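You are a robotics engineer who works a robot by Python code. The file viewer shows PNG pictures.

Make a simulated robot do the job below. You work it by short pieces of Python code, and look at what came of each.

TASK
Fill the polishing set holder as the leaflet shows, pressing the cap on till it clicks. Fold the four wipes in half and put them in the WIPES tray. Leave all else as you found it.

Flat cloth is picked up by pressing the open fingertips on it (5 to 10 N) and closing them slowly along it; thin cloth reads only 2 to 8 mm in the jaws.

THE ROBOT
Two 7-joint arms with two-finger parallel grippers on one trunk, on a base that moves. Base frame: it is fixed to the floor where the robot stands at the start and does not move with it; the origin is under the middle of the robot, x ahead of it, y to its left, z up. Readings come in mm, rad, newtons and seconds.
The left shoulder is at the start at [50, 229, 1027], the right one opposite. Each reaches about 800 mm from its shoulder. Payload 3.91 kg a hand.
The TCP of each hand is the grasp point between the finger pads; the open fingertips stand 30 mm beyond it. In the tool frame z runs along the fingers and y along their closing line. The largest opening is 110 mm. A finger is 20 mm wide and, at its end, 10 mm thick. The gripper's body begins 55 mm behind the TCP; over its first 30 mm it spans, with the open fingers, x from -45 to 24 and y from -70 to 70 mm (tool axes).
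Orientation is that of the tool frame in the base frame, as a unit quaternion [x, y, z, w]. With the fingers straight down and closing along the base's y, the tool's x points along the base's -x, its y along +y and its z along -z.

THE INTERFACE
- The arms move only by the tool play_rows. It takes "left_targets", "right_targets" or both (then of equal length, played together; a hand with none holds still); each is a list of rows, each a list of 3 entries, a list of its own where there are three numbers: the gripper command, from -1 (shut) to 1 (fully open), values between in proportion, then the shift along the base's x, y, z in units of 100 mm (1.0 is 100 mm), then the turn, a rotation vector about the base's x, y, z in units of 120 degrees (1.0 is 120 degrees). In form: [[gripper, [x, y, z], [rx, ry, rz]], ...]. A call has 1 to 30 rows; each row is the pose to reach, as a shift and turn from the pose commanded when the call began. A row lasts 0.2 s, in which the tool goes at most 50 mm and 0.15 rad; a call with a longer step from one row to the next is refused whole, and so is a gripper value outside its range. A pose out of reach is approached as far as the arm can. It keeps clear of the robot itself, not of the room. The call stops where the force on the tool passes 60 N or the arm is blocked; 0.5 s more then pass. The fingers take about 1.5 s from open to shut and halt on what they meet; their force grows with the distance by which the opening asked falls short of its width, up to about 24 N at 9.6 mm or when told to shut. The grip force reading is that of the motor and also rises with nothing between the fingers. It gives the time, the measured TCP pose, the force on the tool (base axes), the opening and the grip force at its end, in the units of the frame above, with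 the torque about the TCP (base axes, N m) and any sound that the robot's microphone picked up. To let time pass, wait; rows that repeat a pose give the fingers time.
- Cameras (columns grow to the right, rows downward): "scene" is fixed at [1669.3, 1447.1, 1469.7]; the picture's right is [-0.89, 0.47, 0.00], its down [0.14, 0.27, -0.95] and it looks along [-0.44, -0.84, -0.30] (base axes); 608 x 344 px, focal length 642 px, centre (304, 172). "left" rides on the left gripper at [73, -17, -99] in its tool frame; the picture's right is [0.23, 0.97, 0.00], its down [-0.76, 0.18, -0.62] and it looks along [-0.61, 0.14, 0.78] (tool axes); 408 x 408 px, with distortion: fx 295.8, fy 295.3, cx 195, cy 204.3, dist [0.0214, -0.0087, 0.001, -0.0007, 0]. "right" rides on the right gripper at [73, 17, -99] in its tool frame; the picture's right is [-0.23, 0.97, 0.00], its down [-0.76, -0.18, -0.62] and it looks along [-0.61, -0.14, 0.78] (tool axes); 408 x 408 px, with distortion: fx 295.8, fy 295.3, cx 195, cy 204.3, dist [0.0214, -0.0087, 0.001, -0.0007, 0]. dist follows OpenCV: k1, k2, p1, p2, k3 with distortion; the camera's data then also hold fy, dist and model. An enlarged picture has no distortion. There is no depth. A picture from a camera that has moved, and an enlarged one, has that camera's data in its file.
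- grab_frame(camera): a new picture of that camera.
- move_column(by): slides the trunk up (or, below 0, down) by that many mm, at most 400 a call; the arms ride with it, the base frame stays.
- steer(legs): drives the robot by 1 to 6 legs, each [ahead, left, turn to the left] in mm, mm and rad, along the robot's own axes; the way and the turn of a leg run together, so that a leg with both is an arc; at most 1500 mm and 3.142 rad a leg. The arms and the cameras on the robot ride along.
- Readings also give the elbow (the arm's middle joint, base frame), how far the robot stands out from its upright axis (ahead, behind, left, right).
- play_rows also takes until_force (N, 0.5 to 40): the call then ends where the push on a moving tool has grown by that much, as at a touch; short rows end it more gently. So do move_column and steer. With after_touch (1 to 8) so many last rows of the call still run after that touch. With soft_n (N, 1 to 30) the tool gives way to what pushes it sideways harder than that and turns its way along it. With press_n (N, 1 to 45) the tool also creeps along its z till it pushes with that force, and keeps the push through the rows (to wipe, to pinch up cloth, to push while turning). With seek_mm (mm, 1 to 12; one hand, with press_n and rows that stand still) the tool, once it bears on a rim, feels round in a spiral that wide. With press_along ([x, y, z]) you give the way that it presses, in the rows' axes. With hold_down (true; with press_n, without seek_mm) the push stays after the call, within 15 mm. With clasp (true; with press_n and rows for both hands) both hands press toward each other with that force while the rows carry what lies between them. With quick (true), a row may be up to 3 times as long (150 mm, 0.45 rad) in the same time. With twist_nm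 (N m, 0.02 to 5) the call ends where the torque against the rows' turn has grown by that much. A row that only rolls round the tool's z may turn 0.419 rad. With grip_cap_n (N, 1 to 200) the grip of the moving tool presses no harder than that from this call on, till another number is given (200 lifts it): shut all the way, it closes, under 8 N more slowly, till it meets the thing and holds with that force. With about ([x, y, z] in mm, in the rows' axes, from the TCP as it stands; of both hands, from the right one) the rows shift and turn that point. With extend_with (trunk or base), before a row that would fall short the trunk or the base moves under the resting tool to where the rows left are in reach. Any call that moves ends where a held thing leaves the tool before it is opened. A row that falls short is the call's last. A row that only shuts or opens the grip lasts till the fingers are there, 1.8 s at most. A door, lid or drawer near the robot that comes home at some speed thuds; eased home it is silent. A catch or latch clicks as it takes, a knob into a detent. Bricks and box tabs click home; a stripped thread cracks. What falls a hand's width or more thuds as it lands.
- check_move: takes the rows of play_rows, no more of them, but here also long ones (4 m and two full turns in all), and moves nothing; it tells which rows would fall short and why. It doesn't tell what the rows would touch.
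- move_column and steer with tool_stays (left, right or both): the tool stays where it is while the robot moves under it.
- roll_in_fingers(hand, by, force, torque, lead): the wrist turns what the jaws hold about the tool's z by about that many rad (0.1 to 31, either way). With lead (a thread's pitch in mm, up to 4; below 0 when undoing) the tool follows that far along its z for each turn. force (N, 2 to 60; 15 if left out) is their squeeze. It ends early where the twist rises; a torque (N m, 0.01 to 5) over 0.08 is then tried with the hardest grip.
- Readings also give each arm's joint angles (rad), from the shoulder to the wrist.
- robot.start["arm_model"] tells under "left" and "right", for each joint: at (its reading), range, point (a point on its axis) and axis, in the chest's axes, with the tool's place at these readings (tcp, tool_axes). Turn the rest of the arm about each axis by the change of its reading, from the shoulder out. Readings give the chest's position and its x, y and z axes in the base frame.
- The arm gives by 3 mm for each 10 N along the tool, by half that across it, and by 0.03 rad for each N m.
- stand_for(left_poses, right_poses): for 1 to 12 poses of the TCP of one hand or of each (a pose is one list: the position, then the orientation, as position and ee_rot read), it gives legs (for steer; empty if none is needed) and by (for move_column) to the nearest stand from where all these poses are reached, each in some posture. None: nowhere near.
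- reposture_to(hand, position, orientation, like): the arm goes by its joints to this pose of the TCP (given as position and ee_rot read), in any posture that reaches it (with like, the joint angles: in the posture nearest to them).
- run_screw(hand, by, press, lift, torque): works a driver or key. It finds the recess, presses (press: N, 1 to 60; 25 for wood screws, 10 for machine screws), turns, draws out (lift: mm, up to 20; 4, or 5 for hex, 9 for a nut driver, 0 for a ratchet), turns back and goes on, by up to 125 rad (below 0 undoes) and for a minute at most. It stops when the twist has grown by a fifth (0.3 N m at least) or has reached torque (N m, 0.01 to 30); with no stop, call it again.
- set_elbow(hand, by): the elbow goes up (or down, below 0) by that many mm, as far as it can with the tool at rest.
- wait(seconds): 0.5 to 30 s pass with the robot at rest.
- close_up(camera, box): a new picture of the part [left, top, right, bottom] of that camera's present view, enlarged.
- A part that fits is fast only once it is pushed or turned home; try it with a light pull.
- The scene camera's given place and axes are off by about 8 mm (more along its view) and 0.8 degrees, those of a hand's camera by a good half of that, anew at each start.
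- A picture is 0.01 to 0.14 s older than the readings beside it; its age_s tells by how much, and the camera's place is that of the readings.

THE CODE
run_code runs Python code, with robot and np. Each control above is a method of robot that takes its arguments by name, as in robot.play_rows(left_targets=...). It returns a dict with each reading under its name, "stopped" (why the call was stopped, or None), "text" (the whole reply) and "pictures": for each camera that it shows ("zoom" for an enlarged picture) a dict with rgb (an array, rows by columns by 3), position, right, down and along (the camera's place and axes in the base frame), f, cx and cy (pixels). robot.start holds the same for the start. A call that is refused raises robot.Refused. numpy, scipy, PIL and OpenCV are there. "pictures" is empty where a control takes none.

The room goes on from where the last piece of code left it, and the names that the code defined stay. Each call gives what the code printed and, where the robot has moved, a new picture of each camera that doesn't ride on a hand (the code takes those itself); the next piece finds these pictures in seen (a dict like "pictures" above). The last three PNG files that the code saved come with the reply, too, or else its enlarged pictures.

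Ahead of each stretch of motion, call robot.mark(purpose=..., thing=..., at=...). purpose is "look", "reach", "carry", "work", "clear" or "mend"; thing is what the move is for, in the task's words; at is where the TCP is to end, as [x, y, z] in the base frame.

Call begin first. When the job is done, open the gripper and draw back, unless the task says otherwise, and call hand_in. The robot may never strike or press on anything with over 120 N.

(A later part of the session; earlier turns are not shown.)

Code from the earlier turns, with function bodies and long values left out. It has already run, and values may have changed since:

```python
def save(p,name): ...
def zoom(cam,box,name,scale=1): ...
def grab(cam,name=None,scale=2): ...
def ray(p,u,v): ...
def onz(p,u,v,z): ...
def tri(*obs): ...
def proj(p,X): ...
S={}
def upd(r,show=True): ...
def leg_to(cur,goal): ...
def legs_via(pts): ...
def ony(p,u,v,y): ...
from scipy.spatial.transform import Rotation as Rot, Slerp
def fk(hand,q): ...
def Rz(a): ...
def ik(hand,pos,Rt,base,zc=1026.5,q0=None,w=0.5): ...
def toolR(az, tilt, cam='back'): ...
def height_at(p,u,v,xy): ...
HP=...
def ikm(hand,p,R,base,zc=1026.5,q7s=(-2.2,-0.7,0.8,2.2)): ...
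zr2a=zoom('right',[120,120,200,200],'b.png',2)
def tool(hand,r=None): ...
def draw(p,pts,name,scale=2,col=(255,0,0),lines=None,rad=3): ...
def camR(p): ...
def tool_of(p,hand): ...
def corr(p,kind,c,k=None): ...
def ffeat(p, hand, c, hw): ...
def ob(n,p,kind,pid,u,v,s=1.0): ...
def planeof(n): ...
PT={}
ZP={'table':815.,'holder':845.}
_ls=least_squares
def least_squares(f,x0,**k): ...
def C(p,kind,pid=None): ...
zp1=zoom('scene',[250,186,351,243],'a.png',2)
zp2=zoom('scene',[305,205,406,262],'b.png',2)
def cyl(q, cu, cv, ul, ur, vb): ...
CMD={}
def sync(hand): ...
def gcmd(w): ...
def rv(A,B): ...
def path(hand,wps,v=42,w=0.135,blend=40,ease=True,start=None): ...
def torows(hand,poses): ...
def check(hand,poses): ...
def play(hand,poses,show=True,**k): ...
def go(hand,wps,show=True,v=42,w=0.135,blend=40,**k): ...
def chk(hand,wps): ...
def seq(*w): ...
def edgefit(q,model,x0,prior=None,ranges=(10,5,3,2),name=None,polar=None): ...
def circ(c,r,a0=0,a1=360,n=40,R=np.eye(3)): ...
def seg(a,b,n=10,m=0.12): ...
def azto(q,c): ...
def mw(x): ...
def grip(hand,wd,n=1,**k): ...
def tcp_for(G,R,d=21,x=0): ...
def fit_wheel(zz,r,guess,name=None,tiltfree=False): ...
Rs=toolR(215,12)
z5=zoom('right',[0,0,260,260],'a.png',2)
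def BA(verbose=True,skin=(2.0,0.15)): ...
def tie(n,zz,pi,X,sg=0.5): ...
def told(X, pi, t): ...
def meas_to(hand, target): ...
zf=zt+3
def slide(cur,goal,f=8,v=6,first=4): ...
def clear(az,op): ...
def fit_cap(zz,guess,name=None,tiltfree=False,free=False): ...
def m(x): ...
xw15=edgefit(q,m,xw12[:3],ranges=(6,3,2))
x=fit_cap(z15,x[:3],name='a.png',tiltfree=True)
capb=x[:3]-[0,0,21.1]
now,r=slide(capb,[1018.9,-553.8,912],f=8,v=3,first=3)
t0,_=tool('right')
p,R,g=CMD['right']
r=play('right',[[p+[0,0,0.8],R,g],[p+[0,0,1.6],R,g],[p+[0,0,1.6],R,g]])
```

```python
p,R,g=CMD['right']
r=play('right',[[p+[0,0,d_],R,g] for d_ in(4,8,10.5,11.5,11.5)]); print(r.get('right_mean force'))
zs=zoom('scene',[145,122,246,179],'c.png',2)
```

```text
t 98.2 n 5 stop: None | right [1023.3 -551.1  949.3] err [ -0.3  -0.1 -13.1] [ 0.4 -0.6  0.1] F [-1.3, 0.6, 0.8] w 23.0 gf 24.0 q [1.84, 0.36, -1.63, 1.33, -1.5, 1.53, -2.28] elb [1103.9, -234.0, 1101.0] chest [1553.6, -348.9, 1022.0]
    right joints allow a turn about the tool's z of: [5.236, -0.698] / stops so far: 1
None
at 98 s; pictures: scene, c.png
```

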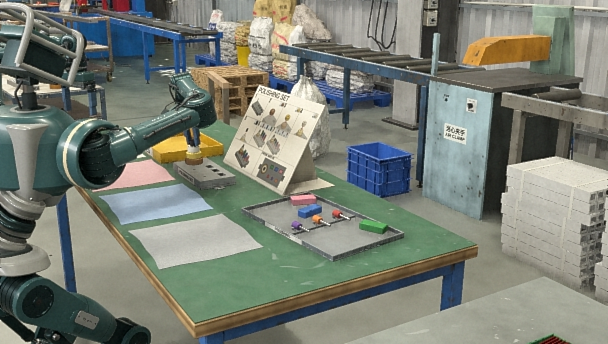

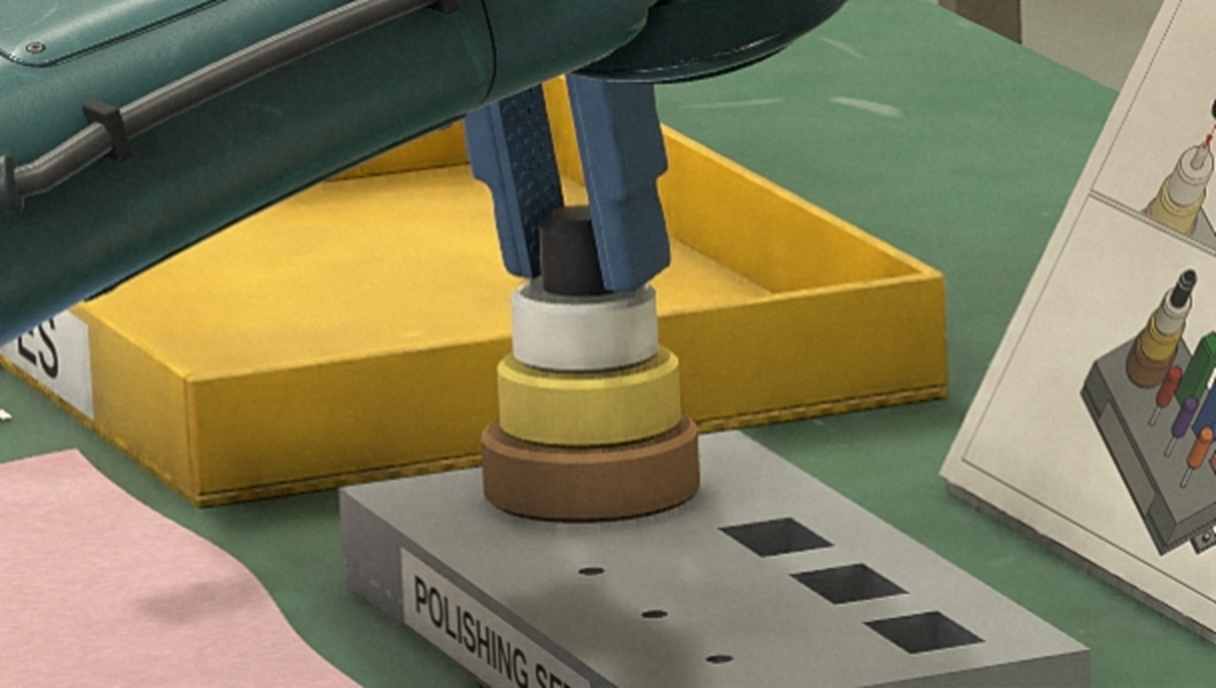

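```python
p,R,g=CMD['right']
r=play('right',[[p+[0,0,d_],R,g] for d_ in(2,3.3)])
```

```text
t 98.8 n 2 stop: None | right [1023.2 -551.2  949.4] err [ -0.4  -0.2 -16.3] [ 0.6 -0.8  0.1] F [-2.1, 0.7, -4.0] w 23.0 gf 23.7 q [1.84, 0.36, -1.63, 1.32, -1.5, 1.54, -2.28] elb [1103.9, -234.0, 1101.0] chest [1553.1, -349.1, 1022.0]
    right joints allow a turn about the tool's z of: [5.236, -0.698] / stops so far: 1
at 99 s; pictures: scene
```

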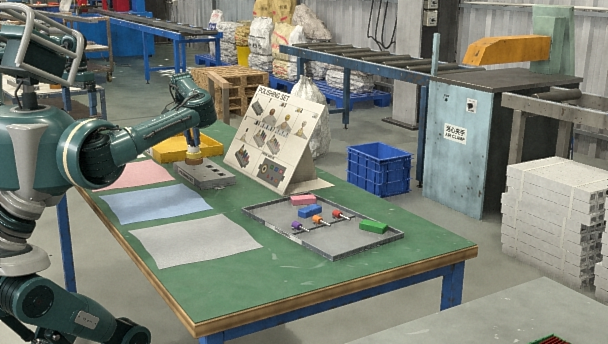

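```python
CMD['right']=[tool('right')[0]+[-0.3,0,2.0],Rs,0.]
q1=C(zp1,'scene'); q2=C(zp2,'scene')
BAR={}
for n,q,pts in(('pink',q1,[(490,205),(523,236),(794,209)]),('blue',q1,[(576,362),(666,393),(865,317)]),('green',q2,[(996,313),(940,355),(654,289)])):
    W=[onz(q,u/2,v/2,zf) for u,v in pts]; ax=W[2]-W[1]; ax/=np.linalg.norm(ax); nr=np.array([-ax[1],ax[0],0]); 
    if nr@(W[0]-W[1])<0: nr=-nr
    c=(W[1]+W[2])/2+nr*15
    if n=='green': ax=-ax
    BAR[n]=(c,np.degrees(np.arctan2(ax[1],ax[0]))%360); print(n,BAR[n])
q=C(z5,'right','R5'); print('slot depth',ZP['holder']-height_at(q,241/2,153/2,PT['s1d']), ZP['holder']-height_at(C(zr2a,'right','R2'),238/2,561/2,PT['s3d']))
SL={k:np.mean([PT[k+j] for j in 'abcd'],0) for k in('s1','s2','s3')}; print(SL)
d=np.mean([PT['s3'+k]-PT['s1'+k] for k in 'abcd']+[PT['r3']-PT['r1'],(PT['cBR']-PT['cBL']),(PT['cFR']-PT['cFL'])],0); HY=np.arctan2(d[1],d[0])-np.pi/2; RH=Rz(HY); print(np.degrees(HY))
def TR(az,tilt,roll=0): return toolR(az,tilt)@Rz(np.radians(roll))
def dirv(az): return np.array([np.cos(np.radians(az)),np.sin(np.radians(az)),0])
def bar_tcp(c,az,a0=18,b0=10.5):
    tip=np.array([c[0],c[1],c[2]])+dirv(az)*(a0-35)+[0,0,b0]; return tip-30*TR(az,45,180)[:,2]
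p0=CMD['right'][0]
c,az=BAR['green']; gt=bar_tcp(c,az); pre=gt-35*dirv(az)+[0,0,50]; print(gt,pre)
ins=SL['s1']+RH@[21,0,52]; AZI=180+np.degrees(HY)
A=[(p0+[0,0,50],Rs,0),([985,-380,1000],TR(200,20,50),0),([930,-180,995],TR(175,28,105),0),([870,-10,965],TR(145,38,150),0),(pre,TR(az,45,180),0),(gt,None,0)]
seq(*A)
B=[(gt+[5,-10,70],None,0),([880,-20,975],TR(142,42,140),0),([945,-200,990],TR(160,43,85),0),([995,-380,985],TR(178,45,30),0),(ins+[0,0,55],TR(AZI,45),0),(ins,None,0)]
seq(*A,*B)
```

```text
pink (array([ 845.3, -102.5,  826.9]), np.float64(169.06049417858048))
blue (array([872.2, -13.3, 826.9]), np.float64(198.59040913201667))
green (array([777.9, 163.6, 826.9]), np.float64(120.26967942411282))
slot depth -18.223933270324096 -11.602936578792878
{'s1': array([ 990.5, -493. ,  851.6]), 's2': array([ 988.1, -443.1,  851.6]), 's3': array([ 985.6, -393.3,  851.6])}
2.904777063530581
[797.2 130.6 858.6] [814.8 100.3 908.6]
every row is in reach
every row is in reach
at 99 s; pictures: scene
```

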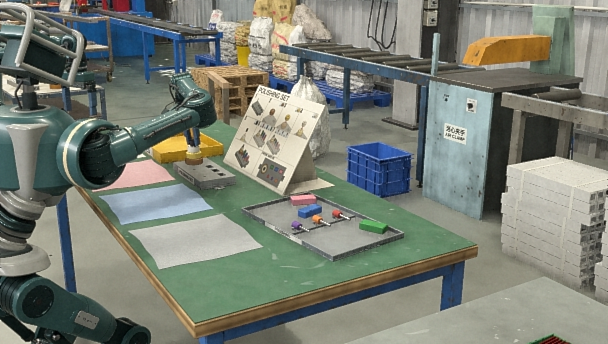

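```python
print('slot depth',ZP['holder']-height_at(q,241/2,153/2,PT['s1c']), ZP['holder']-height_at(C(zr2a,'right','R2'),238/2,561/2,PT['s3c']))
def run(hand,pp,show=True):
    n=len(pp); k=int(np.ceil(n/30)); idx=np.linspace(0,n,k+1).round().astype(int)
    for i in range(k):
        r=play(hand,pp[idx[i]:idx[i+1]],show and i==k-1)
        if r['stopped']: print('STOPPED',r['text'][-400:]); break
    return r
def checkl(hand,pp):
    s=int(np.ceil(len(pp)/29)); sub=pp[s-1::s]
    if sub[-1] is not pp[-1]: sub=sub+[pp[-1]]
    return check(hand,sub)
wp=[(p0+[0,0,55],Rs,None)]+[(a,b,None) for a,b,_ in A[1:4]]+[(pre,TR(az,45,180),44)]
pp=path('right',wp,blend=60,start=[p0,Rs,40]); txt=checkl('right',pp); print(len(pp),txt)
if txt.startswith('every'):
    robot.mark(purpose='clear',thing='cap',at=(p0+[0,0,50]).tolist())
    grip('right',40.,show=False)
    robot.mark(purpose='reach',thing='green bar',at=gt.tolist())
    run('right',pp)
    pr18=grab('right','a.png'); zs=zoom('scene',[280,150,420,260],'c.png',2)
```

```text
slot depth 19.36616444686024 19.168386494952642
37 every row is in reach
t 108.0 n 19 stop: None | right [816.4  99.9 908. ] err [ 1.6 -0.4 -0.6] [-0.2 -0.1  0.2] F [-0.4, 1.0, -0.3] w 43.0 gf 0.0 q [1.79, 1.35, -1.79, 1.12, -2.29, 1.4, 1.37] elb [1179.0, 46.0, 1036.8] chest [1553.4, -349.1, 1022.0]
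    right joints allow a turn about the tool's z of: [1.571, -4.363] / stops so far: 1
at 108 s; pictures: scene, a.png, c.png
```

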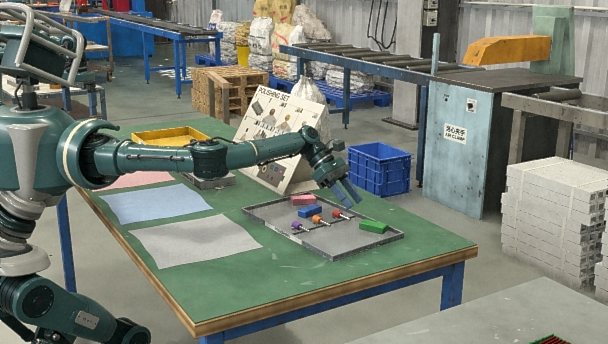

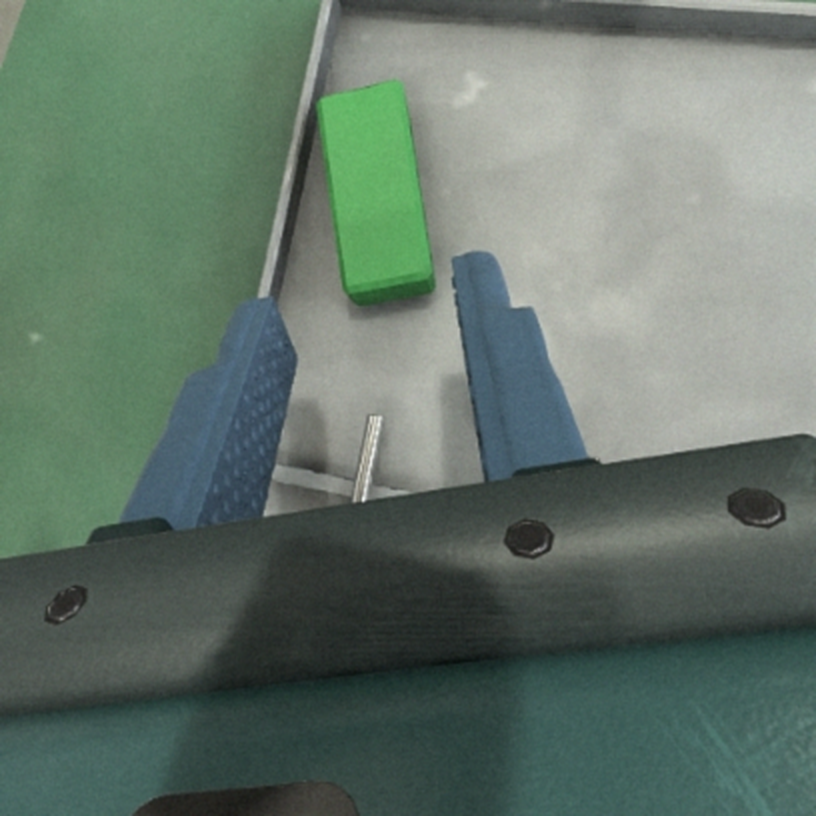

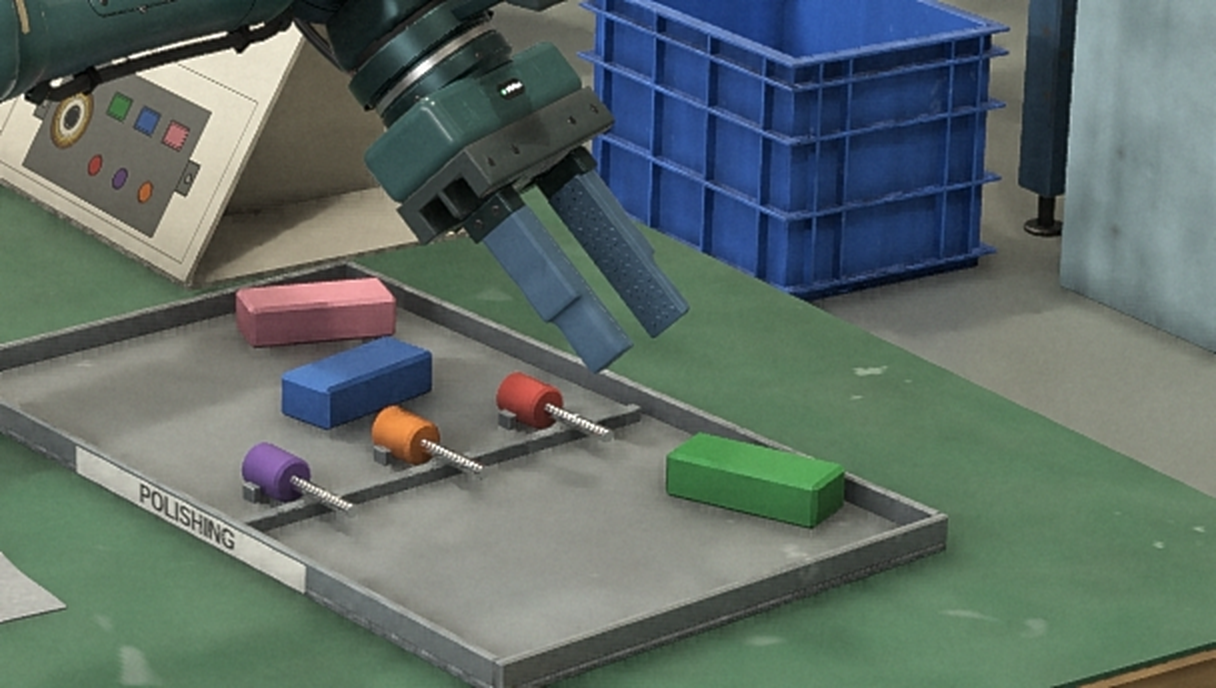

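```python
z18=zoom('right',[115,25,255,165],'a.png',2)
z18s=zoom('scene',[310,185,411,242],'b.png',2)
t,R=tool('right'); w=S['right_gripper_width']/2
fl=[[t+R@np.array([x,s*w,zz]) for x,zz in((10,-40),(10,30),(-10,30),(-10,-40))] for s in(1,-1)]
draw(C(z18s,'scene'),[],'b.png',lines=fl)
```

```text
at 108 s; pictures: a.png, b.png
```

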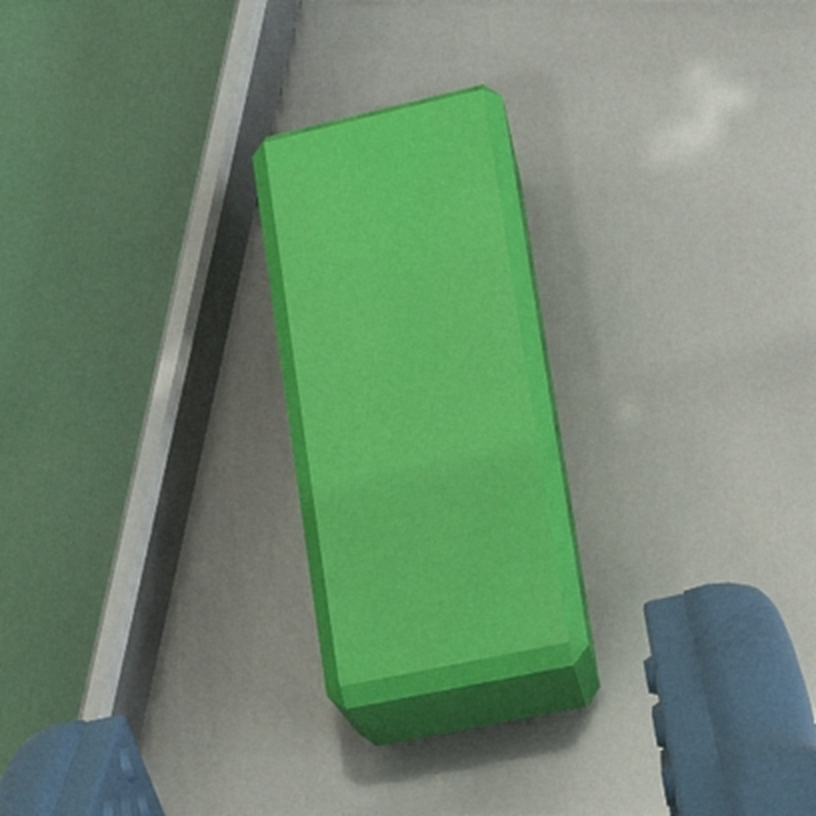

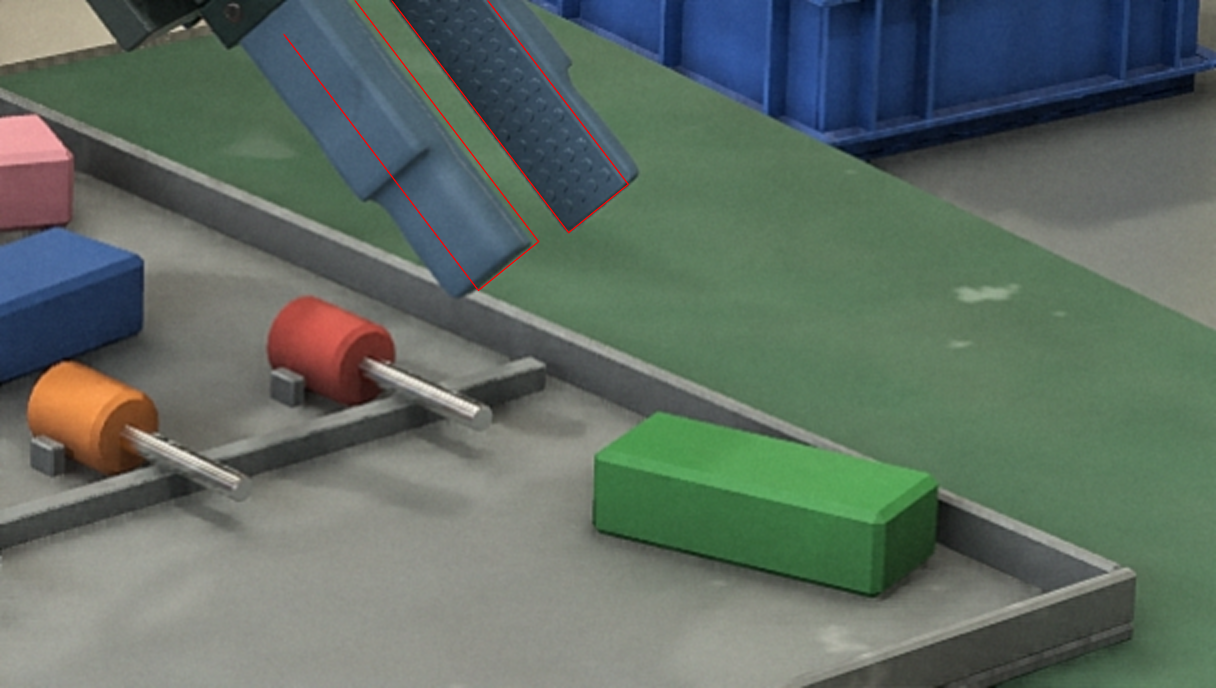

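```python
def barR(az): f=dirv(az); u=np.array([0,0,1.]); return np.stack([f,np.cross(u,f),u],1)   # columns: a (top->bottom), s, b
def bar_lines(c,R,L=35,Wd=15,Hh=20,ch=2,mode='top'):
    P_=lambda a,s,b: c+R@np.array([a,s,b])
    o=[seg(P_(-L,s*(Wd-ch),Hh),P_(L,s*(Wd-ch),Hh)) for s in(1,-1)]+[seg(P_(-L,s*Wd,Hh-ch),P_(L,s*Wd,Hh-ch)) for s in(1,-1)]
    o+=[seg(P_(-L,-Wd,Hh-ch),P_(-L,Wd,Hh-ch),8,0.2),seg(P_(-L+ch,-Wd,Hh),P_(-L+ch,Wd,Hh),8,0.2),seg(P_(L-ch,-Wd,Hh),P_(L-ch,Wd,Hh),8,0.2),seg(P_(-L,-Wd,0),P_(-L,Wd,0),8,0.2)]
    return o
def pnp_bar(q,corners,c,az):
    # corners of the top face: near-left, near-right, far-right, far-left (looking from the top end to the bottom end)
    Lc=np.array([[-33,13,20],[-33,-13,20],[33,-13,20],[33,13,20]],float)
    f=lambda x:(proj(q,x[:3]+Lc@barR(x[3]).T)-np.array(corners)/2).ravel()
    s=_ls(f,[*c,az]); print('pnp',s.x,s.fun); return s.x
q=C(z18,'right')
x0=pnp_bar(q,[(338,683),(571,641),(485,87),(265,143)],*BAR['green'])
xg=edgefit(q,lambda x:bar_lines(x[:3],barR(x[3]),x[4],15,x[5],x[6]),[*x0,35,20,2],prior=lambda x:(x[4:]-[35,20,2])/[1,1,0.5],ranges=(3,2,2),name='a.png')
print('wall inner top',onz(q,268/2,0,xg[2]+13),onz(q,113/2,715/2,xg[2]+13),'foot',onz(q,250/2,215/2,xg[2]),onz(q,148/2,700/2,xg[2]))
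```

```text
pnp [777.5 165.9 824.8 119.5] [ 1.3  0.9 -1.2 -0.2 -0.5  0.3  0.4 -1. ]
fit [777.66, 165.63, 827.34, 119.65, 35.16, 18.34, 2.0] n 75 / 76 med 0.07
wall inner top [741.2 207.2 840.3] [756.2 119.6 840.3] foot [742.6 187.4 827.3] [753.7 124.6 827.3]
at 108 s; pictures: a.png
```

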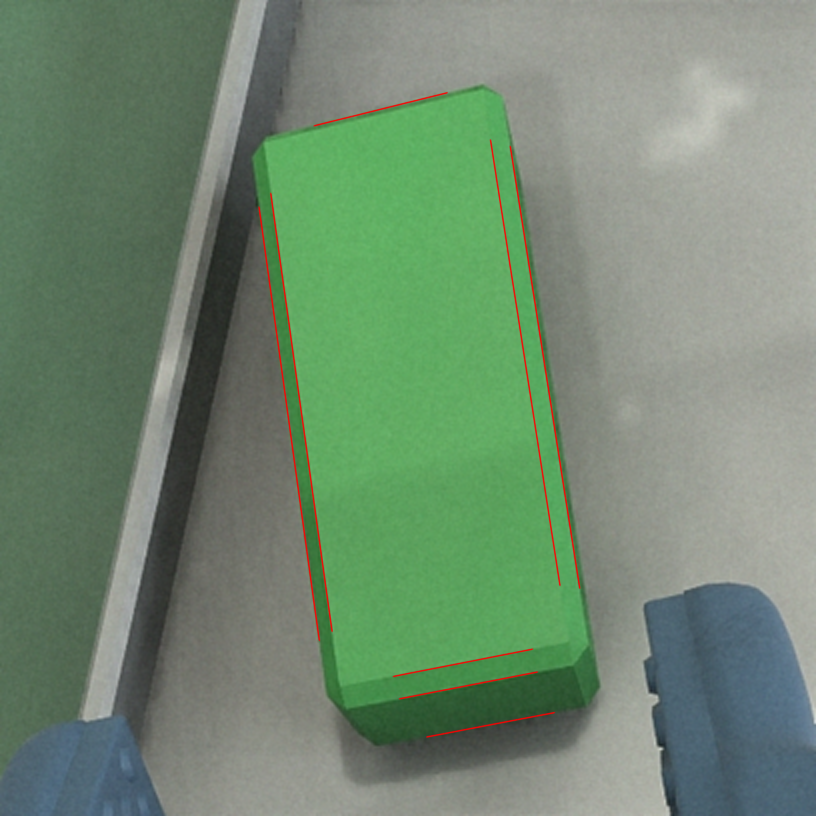

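```python
cg=np.array([xg[0],xg[1],826.2]); azg=xg[3]; Rg=TR(azg,45,180)
gt=bar_tcp(cg,azg,a0=17,b0=10.3); e=CMD['right'][0]-tool('right')[0]; tg=gt+e; print(gt,e)
pp=path('right',[(tg-10*dirv(azg)+[0,0,24],Rg,39),(tg,None,None)],v=22,blend=12); pp+=[[tg,Rg,0.]]
txt=check('right',pp); print(txt)
if txt.startswith('every'):
    robot.mark(purpose='reach',thing='green bar',at=gt.tolist())
    play('right',pp)
    z19=zoom('right',[70,0,300,230],'a.png',2); zs=zoom('scene',[320,192,421,249],'b.png',2)
```

```text
[797.1 131.6 857.7] [-1.6  0.4  0.6]
every row is in reach
t 109.7 n 5 stop: None | right [796.7 131.8 858.1] err [ 1.2 -0.2 -0.2] [-0.3  0.1  0.3] F [-0.6, 1.5, 0.0] w 29.2 gf 24.1 q [1.65, 1.28, -1.81, 0.89, -2.21, 1.2, 1.35] elb [1162.0, 29.0, 1024.9] chest [1553.5, -349.1, 1022.0]
    right joints allow a turn about the tool's z of: [1.571, -4.363] / stops so far: 1
at 110 s; pictures: scene, a.png, b.png
```

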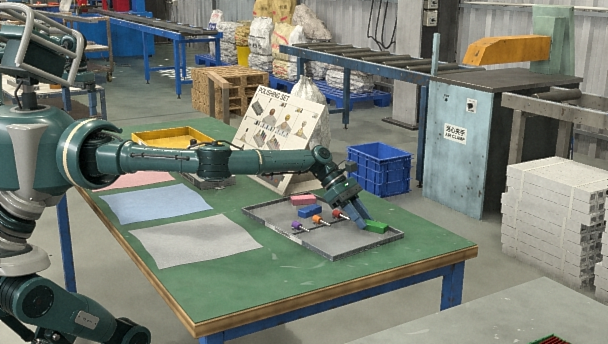

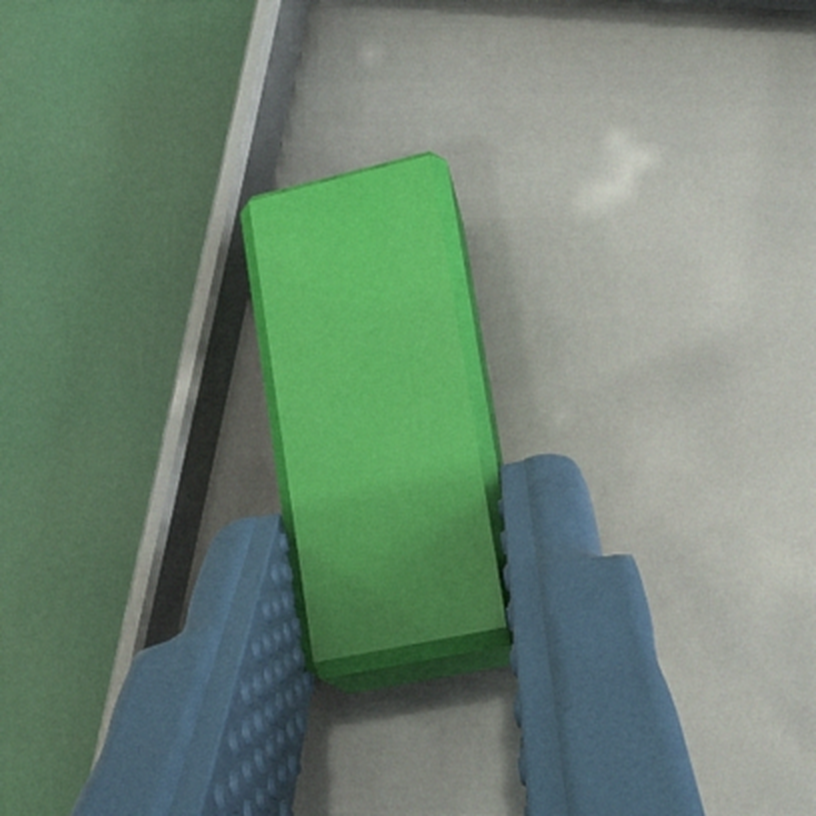

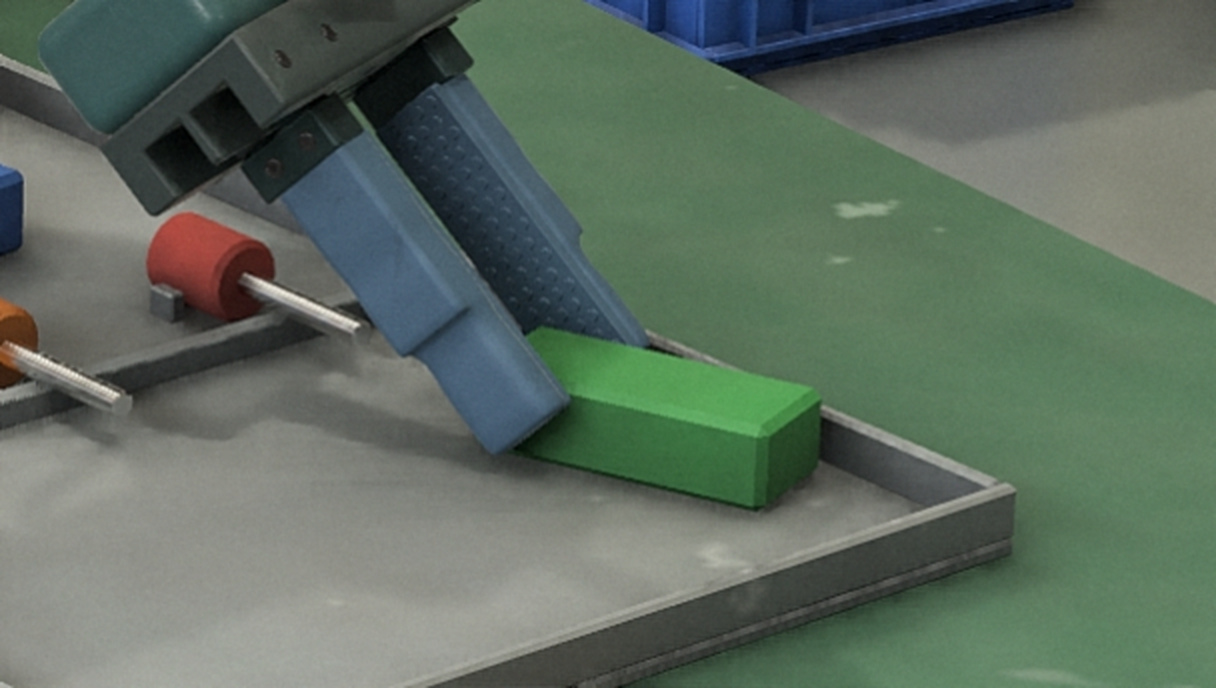

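```python
def bar_lines2(c,R,near=True):
    P_=lambda a,s,b: c+R@np.array([a,s,b])
    o=[seg(P_(-35,s*13,20),P_(35,s*13,20),12) for s in(1,-1)]+[seg(P_(-12,s*15,18),P_(35,s*15,18),10) for s in(1,-1)]
    o+=[seg(P_(-35,-15,18),P_(-35,15,18),8,0.22),seg(P_(-33,-15,20),P_(-33,15,20),8,0.22),seg(P_(33,-15,20),P_(33,15,20),8,0.22)]
    return o
def fit_bar(zz,c,R,name=None,ranges=(5,3,2),sig=0.05):
    q=C(zz,'right')
    x=edgefit(q,lambda x:bar_lines2(x[:3],R@Rot.from_rotvec(x[3:]).as_matrix()),[*c,0,0,0],prior=lambda x:x[3:]/sig,ranges=ranges,name=name)
    Rb_=R@Rot.from_rotvec(x[3:]).as_matrix(); t,Rt=tool_of(zz,'right')
    print(' rot deg',np.degrees(x[3:]).round(2).tolist(),'centre in tool',Rt.T@(x[:3]+Rb_[:,2]*10-t))
    return x[:3],Rb_,(Rt.T@(x[:3]-t),Rt.T@Rb_)
cb,Rb_,H=fit_bar(z19,cg,barR(azg),name='a.png')
RBI=RH@np.array([[0,0,-1.],[0,1,0],[1,0,0]]).T   # a down, b toward the robot
if np.linalg.det(RBI)<0: RBI[:,1]*=-1
def bar_pose(H,bottom):   # tool pose that stands the held bar upright with its bottom centre here
    Rt=RBI@H[1].T; c=np.asarray(bottom)-35*RBI[:,0]-10*RBI[:,2]; return c-Rt@H[0],Rt
KOFF=np.array([-2.5,0.3,3.5])
pi_,Ri=bar_pose(H,SL['s1']+KOFF+[0,0,22]); print(pi_,np.degrees(rv(TR(AZI,45),Ri)))
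p0=CMD['right'][0]
wp=[(p0+[8,-10,70],None,None),([880,-20,975],TR(142,42,140),None),([945,-200,990],TR(160,43,85),None),([995,-380,985],TR(178,45,30),None),(pi_+[0,0,25],Ri,None),(pi_,Ri,None)]
pp=path('right',wp,blend=60); txt=checkl('right',pp); print(len(pp),txt)
```

```text
fit [776.45, 165.95, 826.79, -0.01, -0.01, -0.0] n 71 / 72 med 0.09
 rot deg [-0.59, -0.54, -0.1] centre in tool [12.7  0.2 42.9]
[1009.8 -492.   951.1] [ 0.3  0.7 -0.9]
33 every row is in reach
at 110 s; pictures: scene, a.png
```

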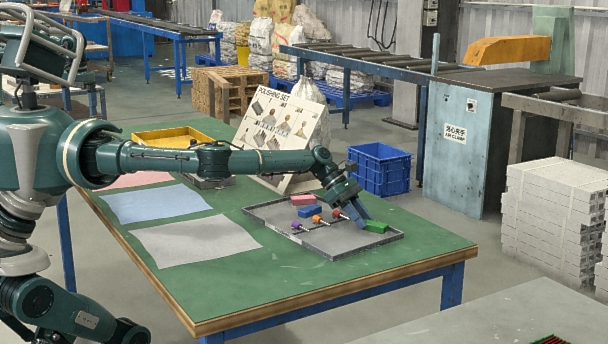

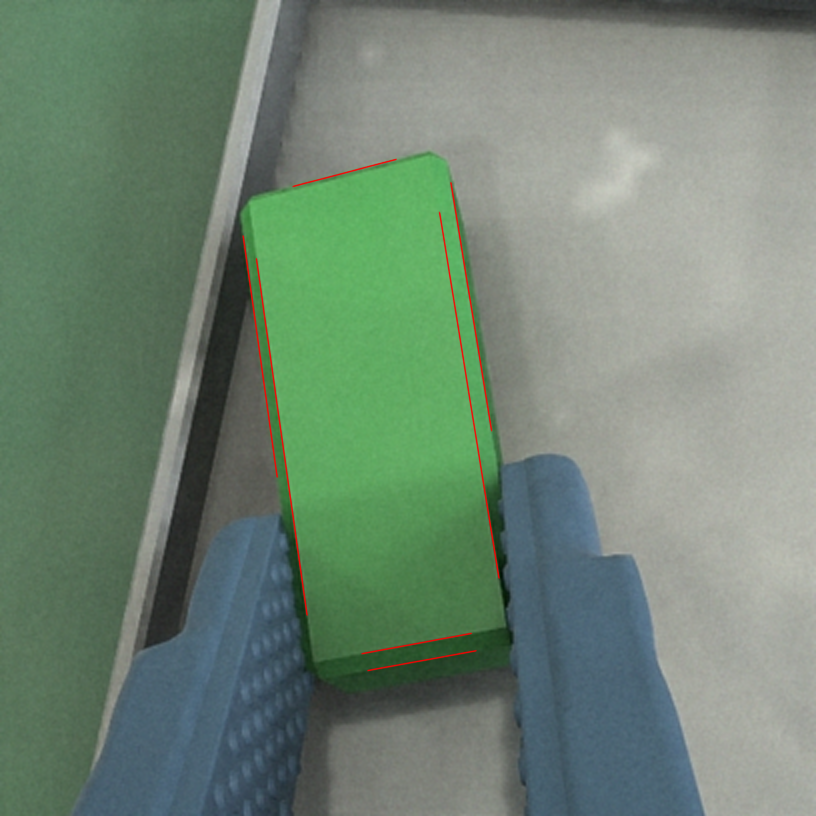

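```python
def bar_lines2(c,R,near=True):
    P_=lambda a,s,b: c+R@np.array([a,s,b])
    o=[seg(P_(-35,s*13,20),P_(35,s*13,20),12) for s in(1,-1)]+[seg(P_(-12,s*15,18),P_(35,s*15,18),10) for s in(1,-1)]
    o+=[seg(P_(-35,-15,18),P_(-35,15,18),8,0.22),seg(P_(-33,-15,20),P_(-33,15,20),8,0.22),seg(P_(35,-15,18),P_(35,15,18),8,0.22)]
    return o
robot.mark(purpose='carry',thing='green bar',at=(pi_-[0,0,41]).tolist())
run('right',pp)
pr20=grab('right','a.png'); z20=zoom('right',[70,0,300,230],'b.png',2); z20s=zoom('scene',[160,130,261,187],'c.png',2)
```

```text
t 117.1 n 17 stop: None | right [1010.9 -492.2  950.6] err [ 1.1 -0.2 -0.5] [0.  0.1 0. ] F [-0.6, 0.1, -2.0] w 29.2 gf 23.8 q [1.97, 0.47, -1.86, 1.81, -2.03, 1.57, -1.34] elb [1107.0, -194.0, 1128.9] chest [1553.4, -349.1, 1021.8]
    right joints allow a turn about the tool's z of: [4.712, -1.745] / stops so far: 1
at 117 s; pictures: scene, a.png, b.png, c.png
```

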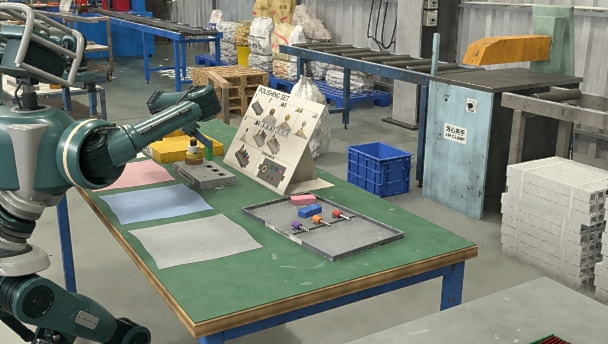

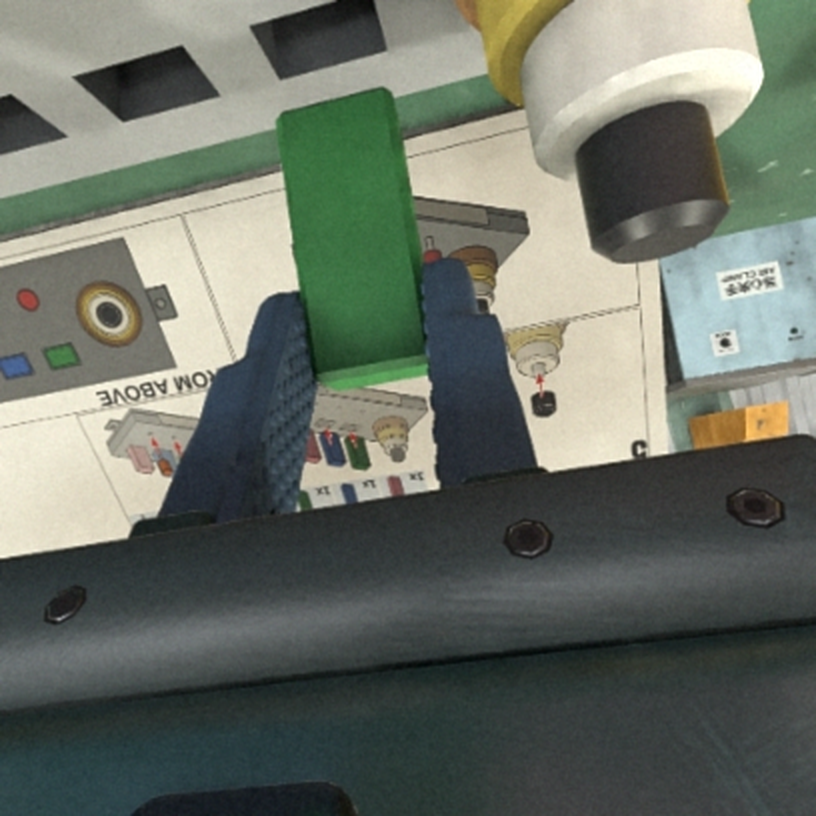

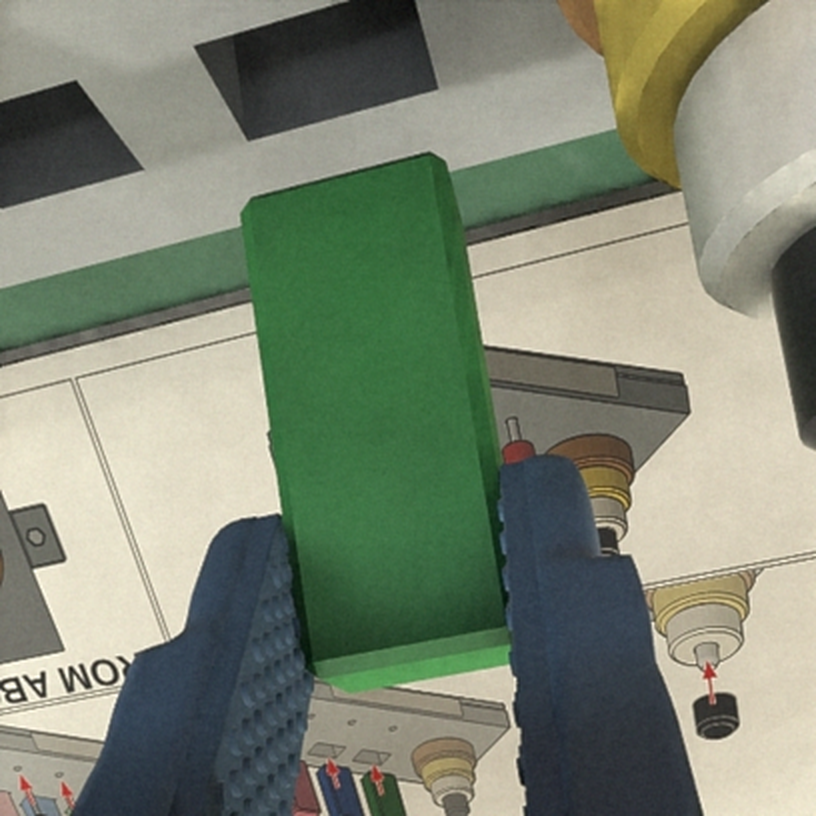

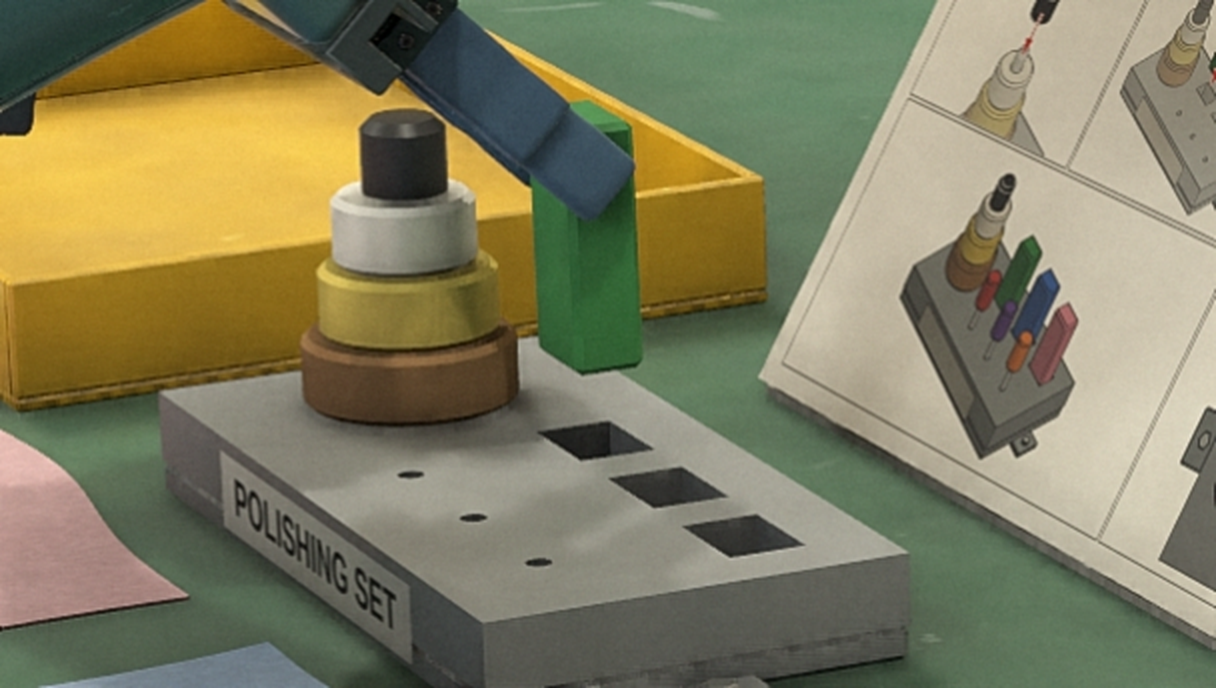

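```python
HL={n:RH.T@(PT[n]-PT['sp']) for n in HP}
sx0=np.mean([HL[k+j][0] for k in('s1','s2','s3') for j in 'bc']); sx1=np.mean([HL[k+j][0] for k in('s1','s2','s3') for j in 'ad'])
syc=np.mean([HL[k+j][1] for k in('s1','s2','s3') for j in 'abcd']); print(sx0,sx1,syc,[np.mean([HL[k+j][1] for j in 'abcd']) for k in('s1','s2','s3')],[HL[k] for k in('r1','r2','r3')],HL['cBR'],HL['cBL'])
SY={'s1':syc-49.9,'s2':syc,'s3':syc+49.9}; SXC=(sx0+sx1)/2; SW=15.65; SD=10.62
def slot_lines(o,R,keys):
    out=[]
    for k in keys:
        Q=[o+R@np.array([SXC+a*SD,SY[k]+b*SW,0]) for a,b in((1,-1),(-1,-1),(-1,1),(1,1))]
        out+=[seg(Q[i],Q[(i+1)%4],8,0.15) for i in range(4)]
    return out
def fit_holder(zz,o0,keys,extra=None,name=None,ranges=(10,5,3,2),sig=0.5):
    q=C(zz,'right'); piv=RH@np.array([SXC,SY[keys[0]],0])
    def pose(x): R=Rot.from_rotvec(x[3:]).as_matrix(); return x[:3]+piv-R@piv,R@RH
    def m(x): o,R=pose(x); return slot_lines(o,R,keys)+(extra(o,R) if extra else [])
    x=edgefit(q,m,[*o0,0,0,0],prior=lambda x:x[3:]/np.radians(sig)*0.5,ranges=ranges,name=name)
    print(' holder rot deg',np.degrees(x[3:]).round(2).tolist(),'offset',x[:3]-PT['sp']); return pose(x)
backedge=lambda o,R:[seg(o+R@[HL['cBR'][0],95,0],o+R@[HL['cBR'][0],190,0],14,0.02)]
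z20h=zoom('right',[0,0,210,210],'b.png',2)
o,Rh=fit_holder(z20h,PT['sp']+KOFF,['s1','s2','s3'],backedge,name='b.png')
t,R=tool('right'); cb,Rb_,H=fit_bar(z20,t+R@H[0],R@H[1],name='a.png')
bot=cb+35*Rb_[:,0]+10*Rb_[:,2]; slot=o+Rh@[SXC,SY['s1'],0]
print('bottom',bot,'slot',slot,'turn needed',np.degrees(rv(Rb_,Rh@RH.T@RBI)).round(2).tolist())
qs=C(z20s,'scene'); print('scene: bar left/right',proj(qs,[bot-(o-PT['sp'])+RH@[10,-13,2],bot-(o-PT['sp'])+RH@[-10,13,2]])*2)
```

```text
-38.896597766509466 -17.53667546186183 112.48607419358642 [np.float64(62.56362001696967), np.float64(112.51836960092885), np.float64(162.37623296286074)] [array([27.8, 67.8, -0. ]), array([ 27.9, 112.7,  -0. ]), array([ 27.8, 157.7,  -0. ])] [-60.  196.7  -0. ] [-60.1 -41.2  -0. ]
fit [1020.76, -552.17, 856.0, -0.01, 0.01, 0.02] n 101 / 123 med 0.28
 holder rot deg [-0.85, 0.55, 1.02] offset [-1.2  1.9  4.4]
fit [979.94, -493.07, 913.29, 0.02, 0.04, 0.01] n 59 / 72 med 0.19
 rot deg [1.02, 2.54, 0.47] centre in tool [13.1  0.5 41.1]
bottom [ 988.3 -492.5  877.9] slot [ 989.4 -491.1  856. ] turn needed [-1.18, -2.11, 2.02]
scene: bar left/right [[545.2 350.2]
 [650.1 363.2]]
at 117 s; pictures: b.png, a.png
```

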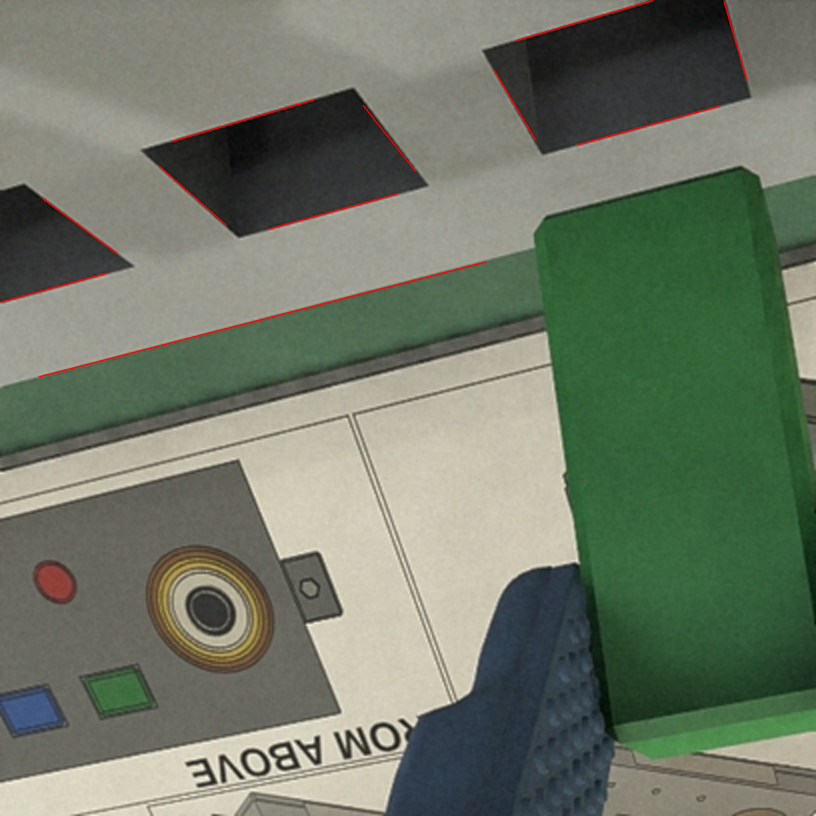

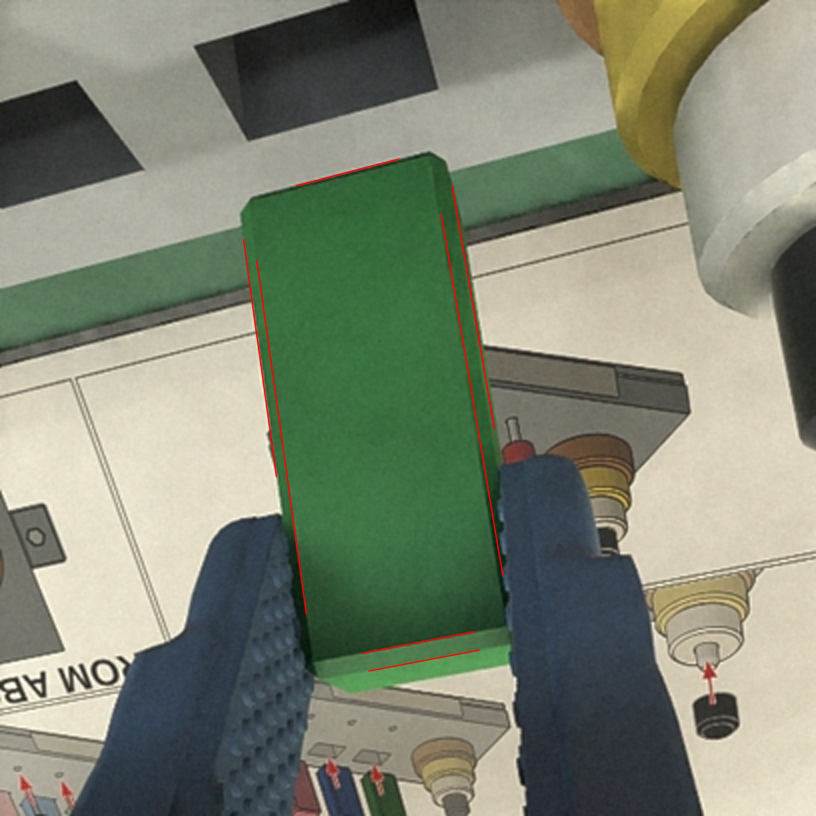

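```python
_,_,H=fit_bar(z19,cg,barR(azg),sig=0.01)
t,R=tool_of(z20,'right'); cb=t+R@H[0]; Rb_=R@H[1]
def corner(k,j): a,b={'a':(1,-1),'b':(-1,-1),'c':(-1,1),'d':(1,1)}[j]; return np.array([SXC+a*SD,SY[k]+b*SW,0])
def pnp_holder(obsl,o0,sig=0.4):
    piv=np.mean([L for _,L,_ in obsl],0); piv=RH@piv
    def pose(x): R=Rot.from_rotvec(x[3:]).as_matrix(); return x[:3]+piv-R@piv,R@RH
    qs_={id(z):C(z,'right') for z,_,_ in obsl}
    def f(x):
        o,R=pose(x); return np.r_[np.concatenate([(proj(qs_[id(z)],o+R@L)[0]*2-uv)/1.2 for z,L,uv in obsl]),x[3:]/np.radians(sig)]
    s=_ls(f,[*o0,0,0,0],x_scale='jac'); print('res',s.fun,'rot',np.degrees(s.x[3:]).round(2).tolist(),'offset',s.x[:3]-PT['sp']); return pose(s.x)
ol=[(z20h,corner(k[:2],k[2]),uv) for k,uv in dict(s1d=(482,50),s1c=(542,154),s1b=(750,97),s2d=(141,150),s2a=(354,88),s2b=(428,185),s2c=(239,237),s3a=(25,184),s3b=(133,266)).items()]
o,Rh=pnp_holder(ol,o)
bot=cb+35*Rb_[:,0]+10*Rb_[:,2]; slot=o+Rh@[SXC,SY['s1'],0]
print('bottom',bot,'slot',slot,'turn needed',np.degrees(rv(Rb_,Rh@RH.T@RBI)).round(2).tolist())
def totrue(X): return PT['sp']+RH@(Rh.T@(np.asarray(X)-o).T).T if np.ndim(X)==1 else np.array([totrue(x) for x in X])
def bar_wire(cb,Rb_):
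    P_=lambda a,s,b: totrue(cb+Rb_@np.array([a,s,b]))
    return [np.array([P_(-33,s,b),P_(33,s,b)]) for s,b in((13,20),(-13,20),(13,0),(-13,0),(15,18),(-15,18),(15,2),(-15,2))]+[np.array([P_(35,s,b) for s,b in((13,18),(13,2),(-13,2),(-13,18),(13,18))])]
draw(qs,[],'c.png',lines=bar_wire(cb,Rb_)+[np.array([PT['sp']+RH@corner('s1',j) for j in 'abcda'])])
```

```text
fit [776.36, 165.58, 826.45, 0.0, 0.0, 0.0] n 71 / 72 med 0.05
 rot deg [0.06, 0.22, 0.02] centre in tool [12.3  0.1 43. ]
res [ 1.5  0.2  1.  -0.7 -0.4 -0.2  1.3 -0.  -1.4  0.6 -1.3  0.2  0.  -0.4 -0.6  0.4 -0.2 -0.3 -0.5  1.2  0.6] rot [-0.21, 0.47, 0.25] offset [-2.9  2.1  3. ]
bottom [ 987.5 -492.4  877. ] slot [ 987.9 -490.8  854.7] turn needed [-0.18, -0.35, 0.89]
at 117 s; pictures: c.png
```

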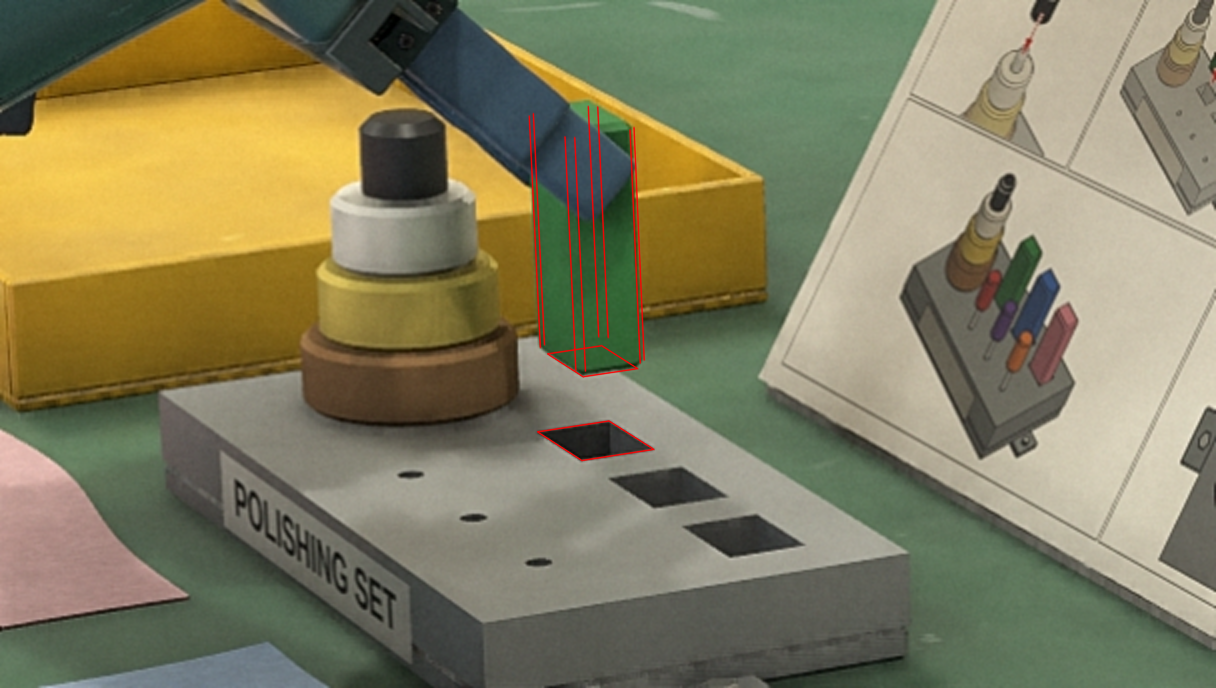

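```python
def insert(tip,hole,dR,depth,f=7,v=5,gap=6):
    """tip: told place of the held end; hole: told centre of the mouth; dR: turn about the tip"""
    p,R,g=CMD['right']; t,_=tool('right'); e=p-t; Rm=Rot.from_rotvec(dR).as_matrix()
    pe=hole+Rm@(t-tip)+e
    pp=path('right',[(pe+[0,0,gap],Rm@R,None),(pe-[0,0,depth+2],None,None)],v=v,blend=2)
    r=play('right',pp,until_force=f); dd=(pe-e-tool('right')[0])[2]; print('depth',round(dd,1)); return dd,r
dd,r=insert(bot+[0.4,0,0.6],slot,rv(Rb_,Rh@RH.T@RBI),19.3)
zs=zoom('scene',[160,130,261,187],'c.png',2); grab('right','a.png');
```

```text
t 119.5 n 10 stop: None | right [1010.2 -489.7  907.9] err [0.9 0.1 0.8] [-0.1  0.2  0. ] F [-1.4, -0.2, 0.4] w 29.2 gf 24.3 q [1.92, 0.48, -1.92, 1.84, -2.1, 1.51, -1.28] elb [1102.0, -194.0, 1111.9] chest [1553.6, -349.1, 1021.4]
    right joints allow a turn about the tool's z of: [4.887, -1.92] / stops so far: 1
depth 20.0
at 120 s; pictures: scene, c.png, a.png
```

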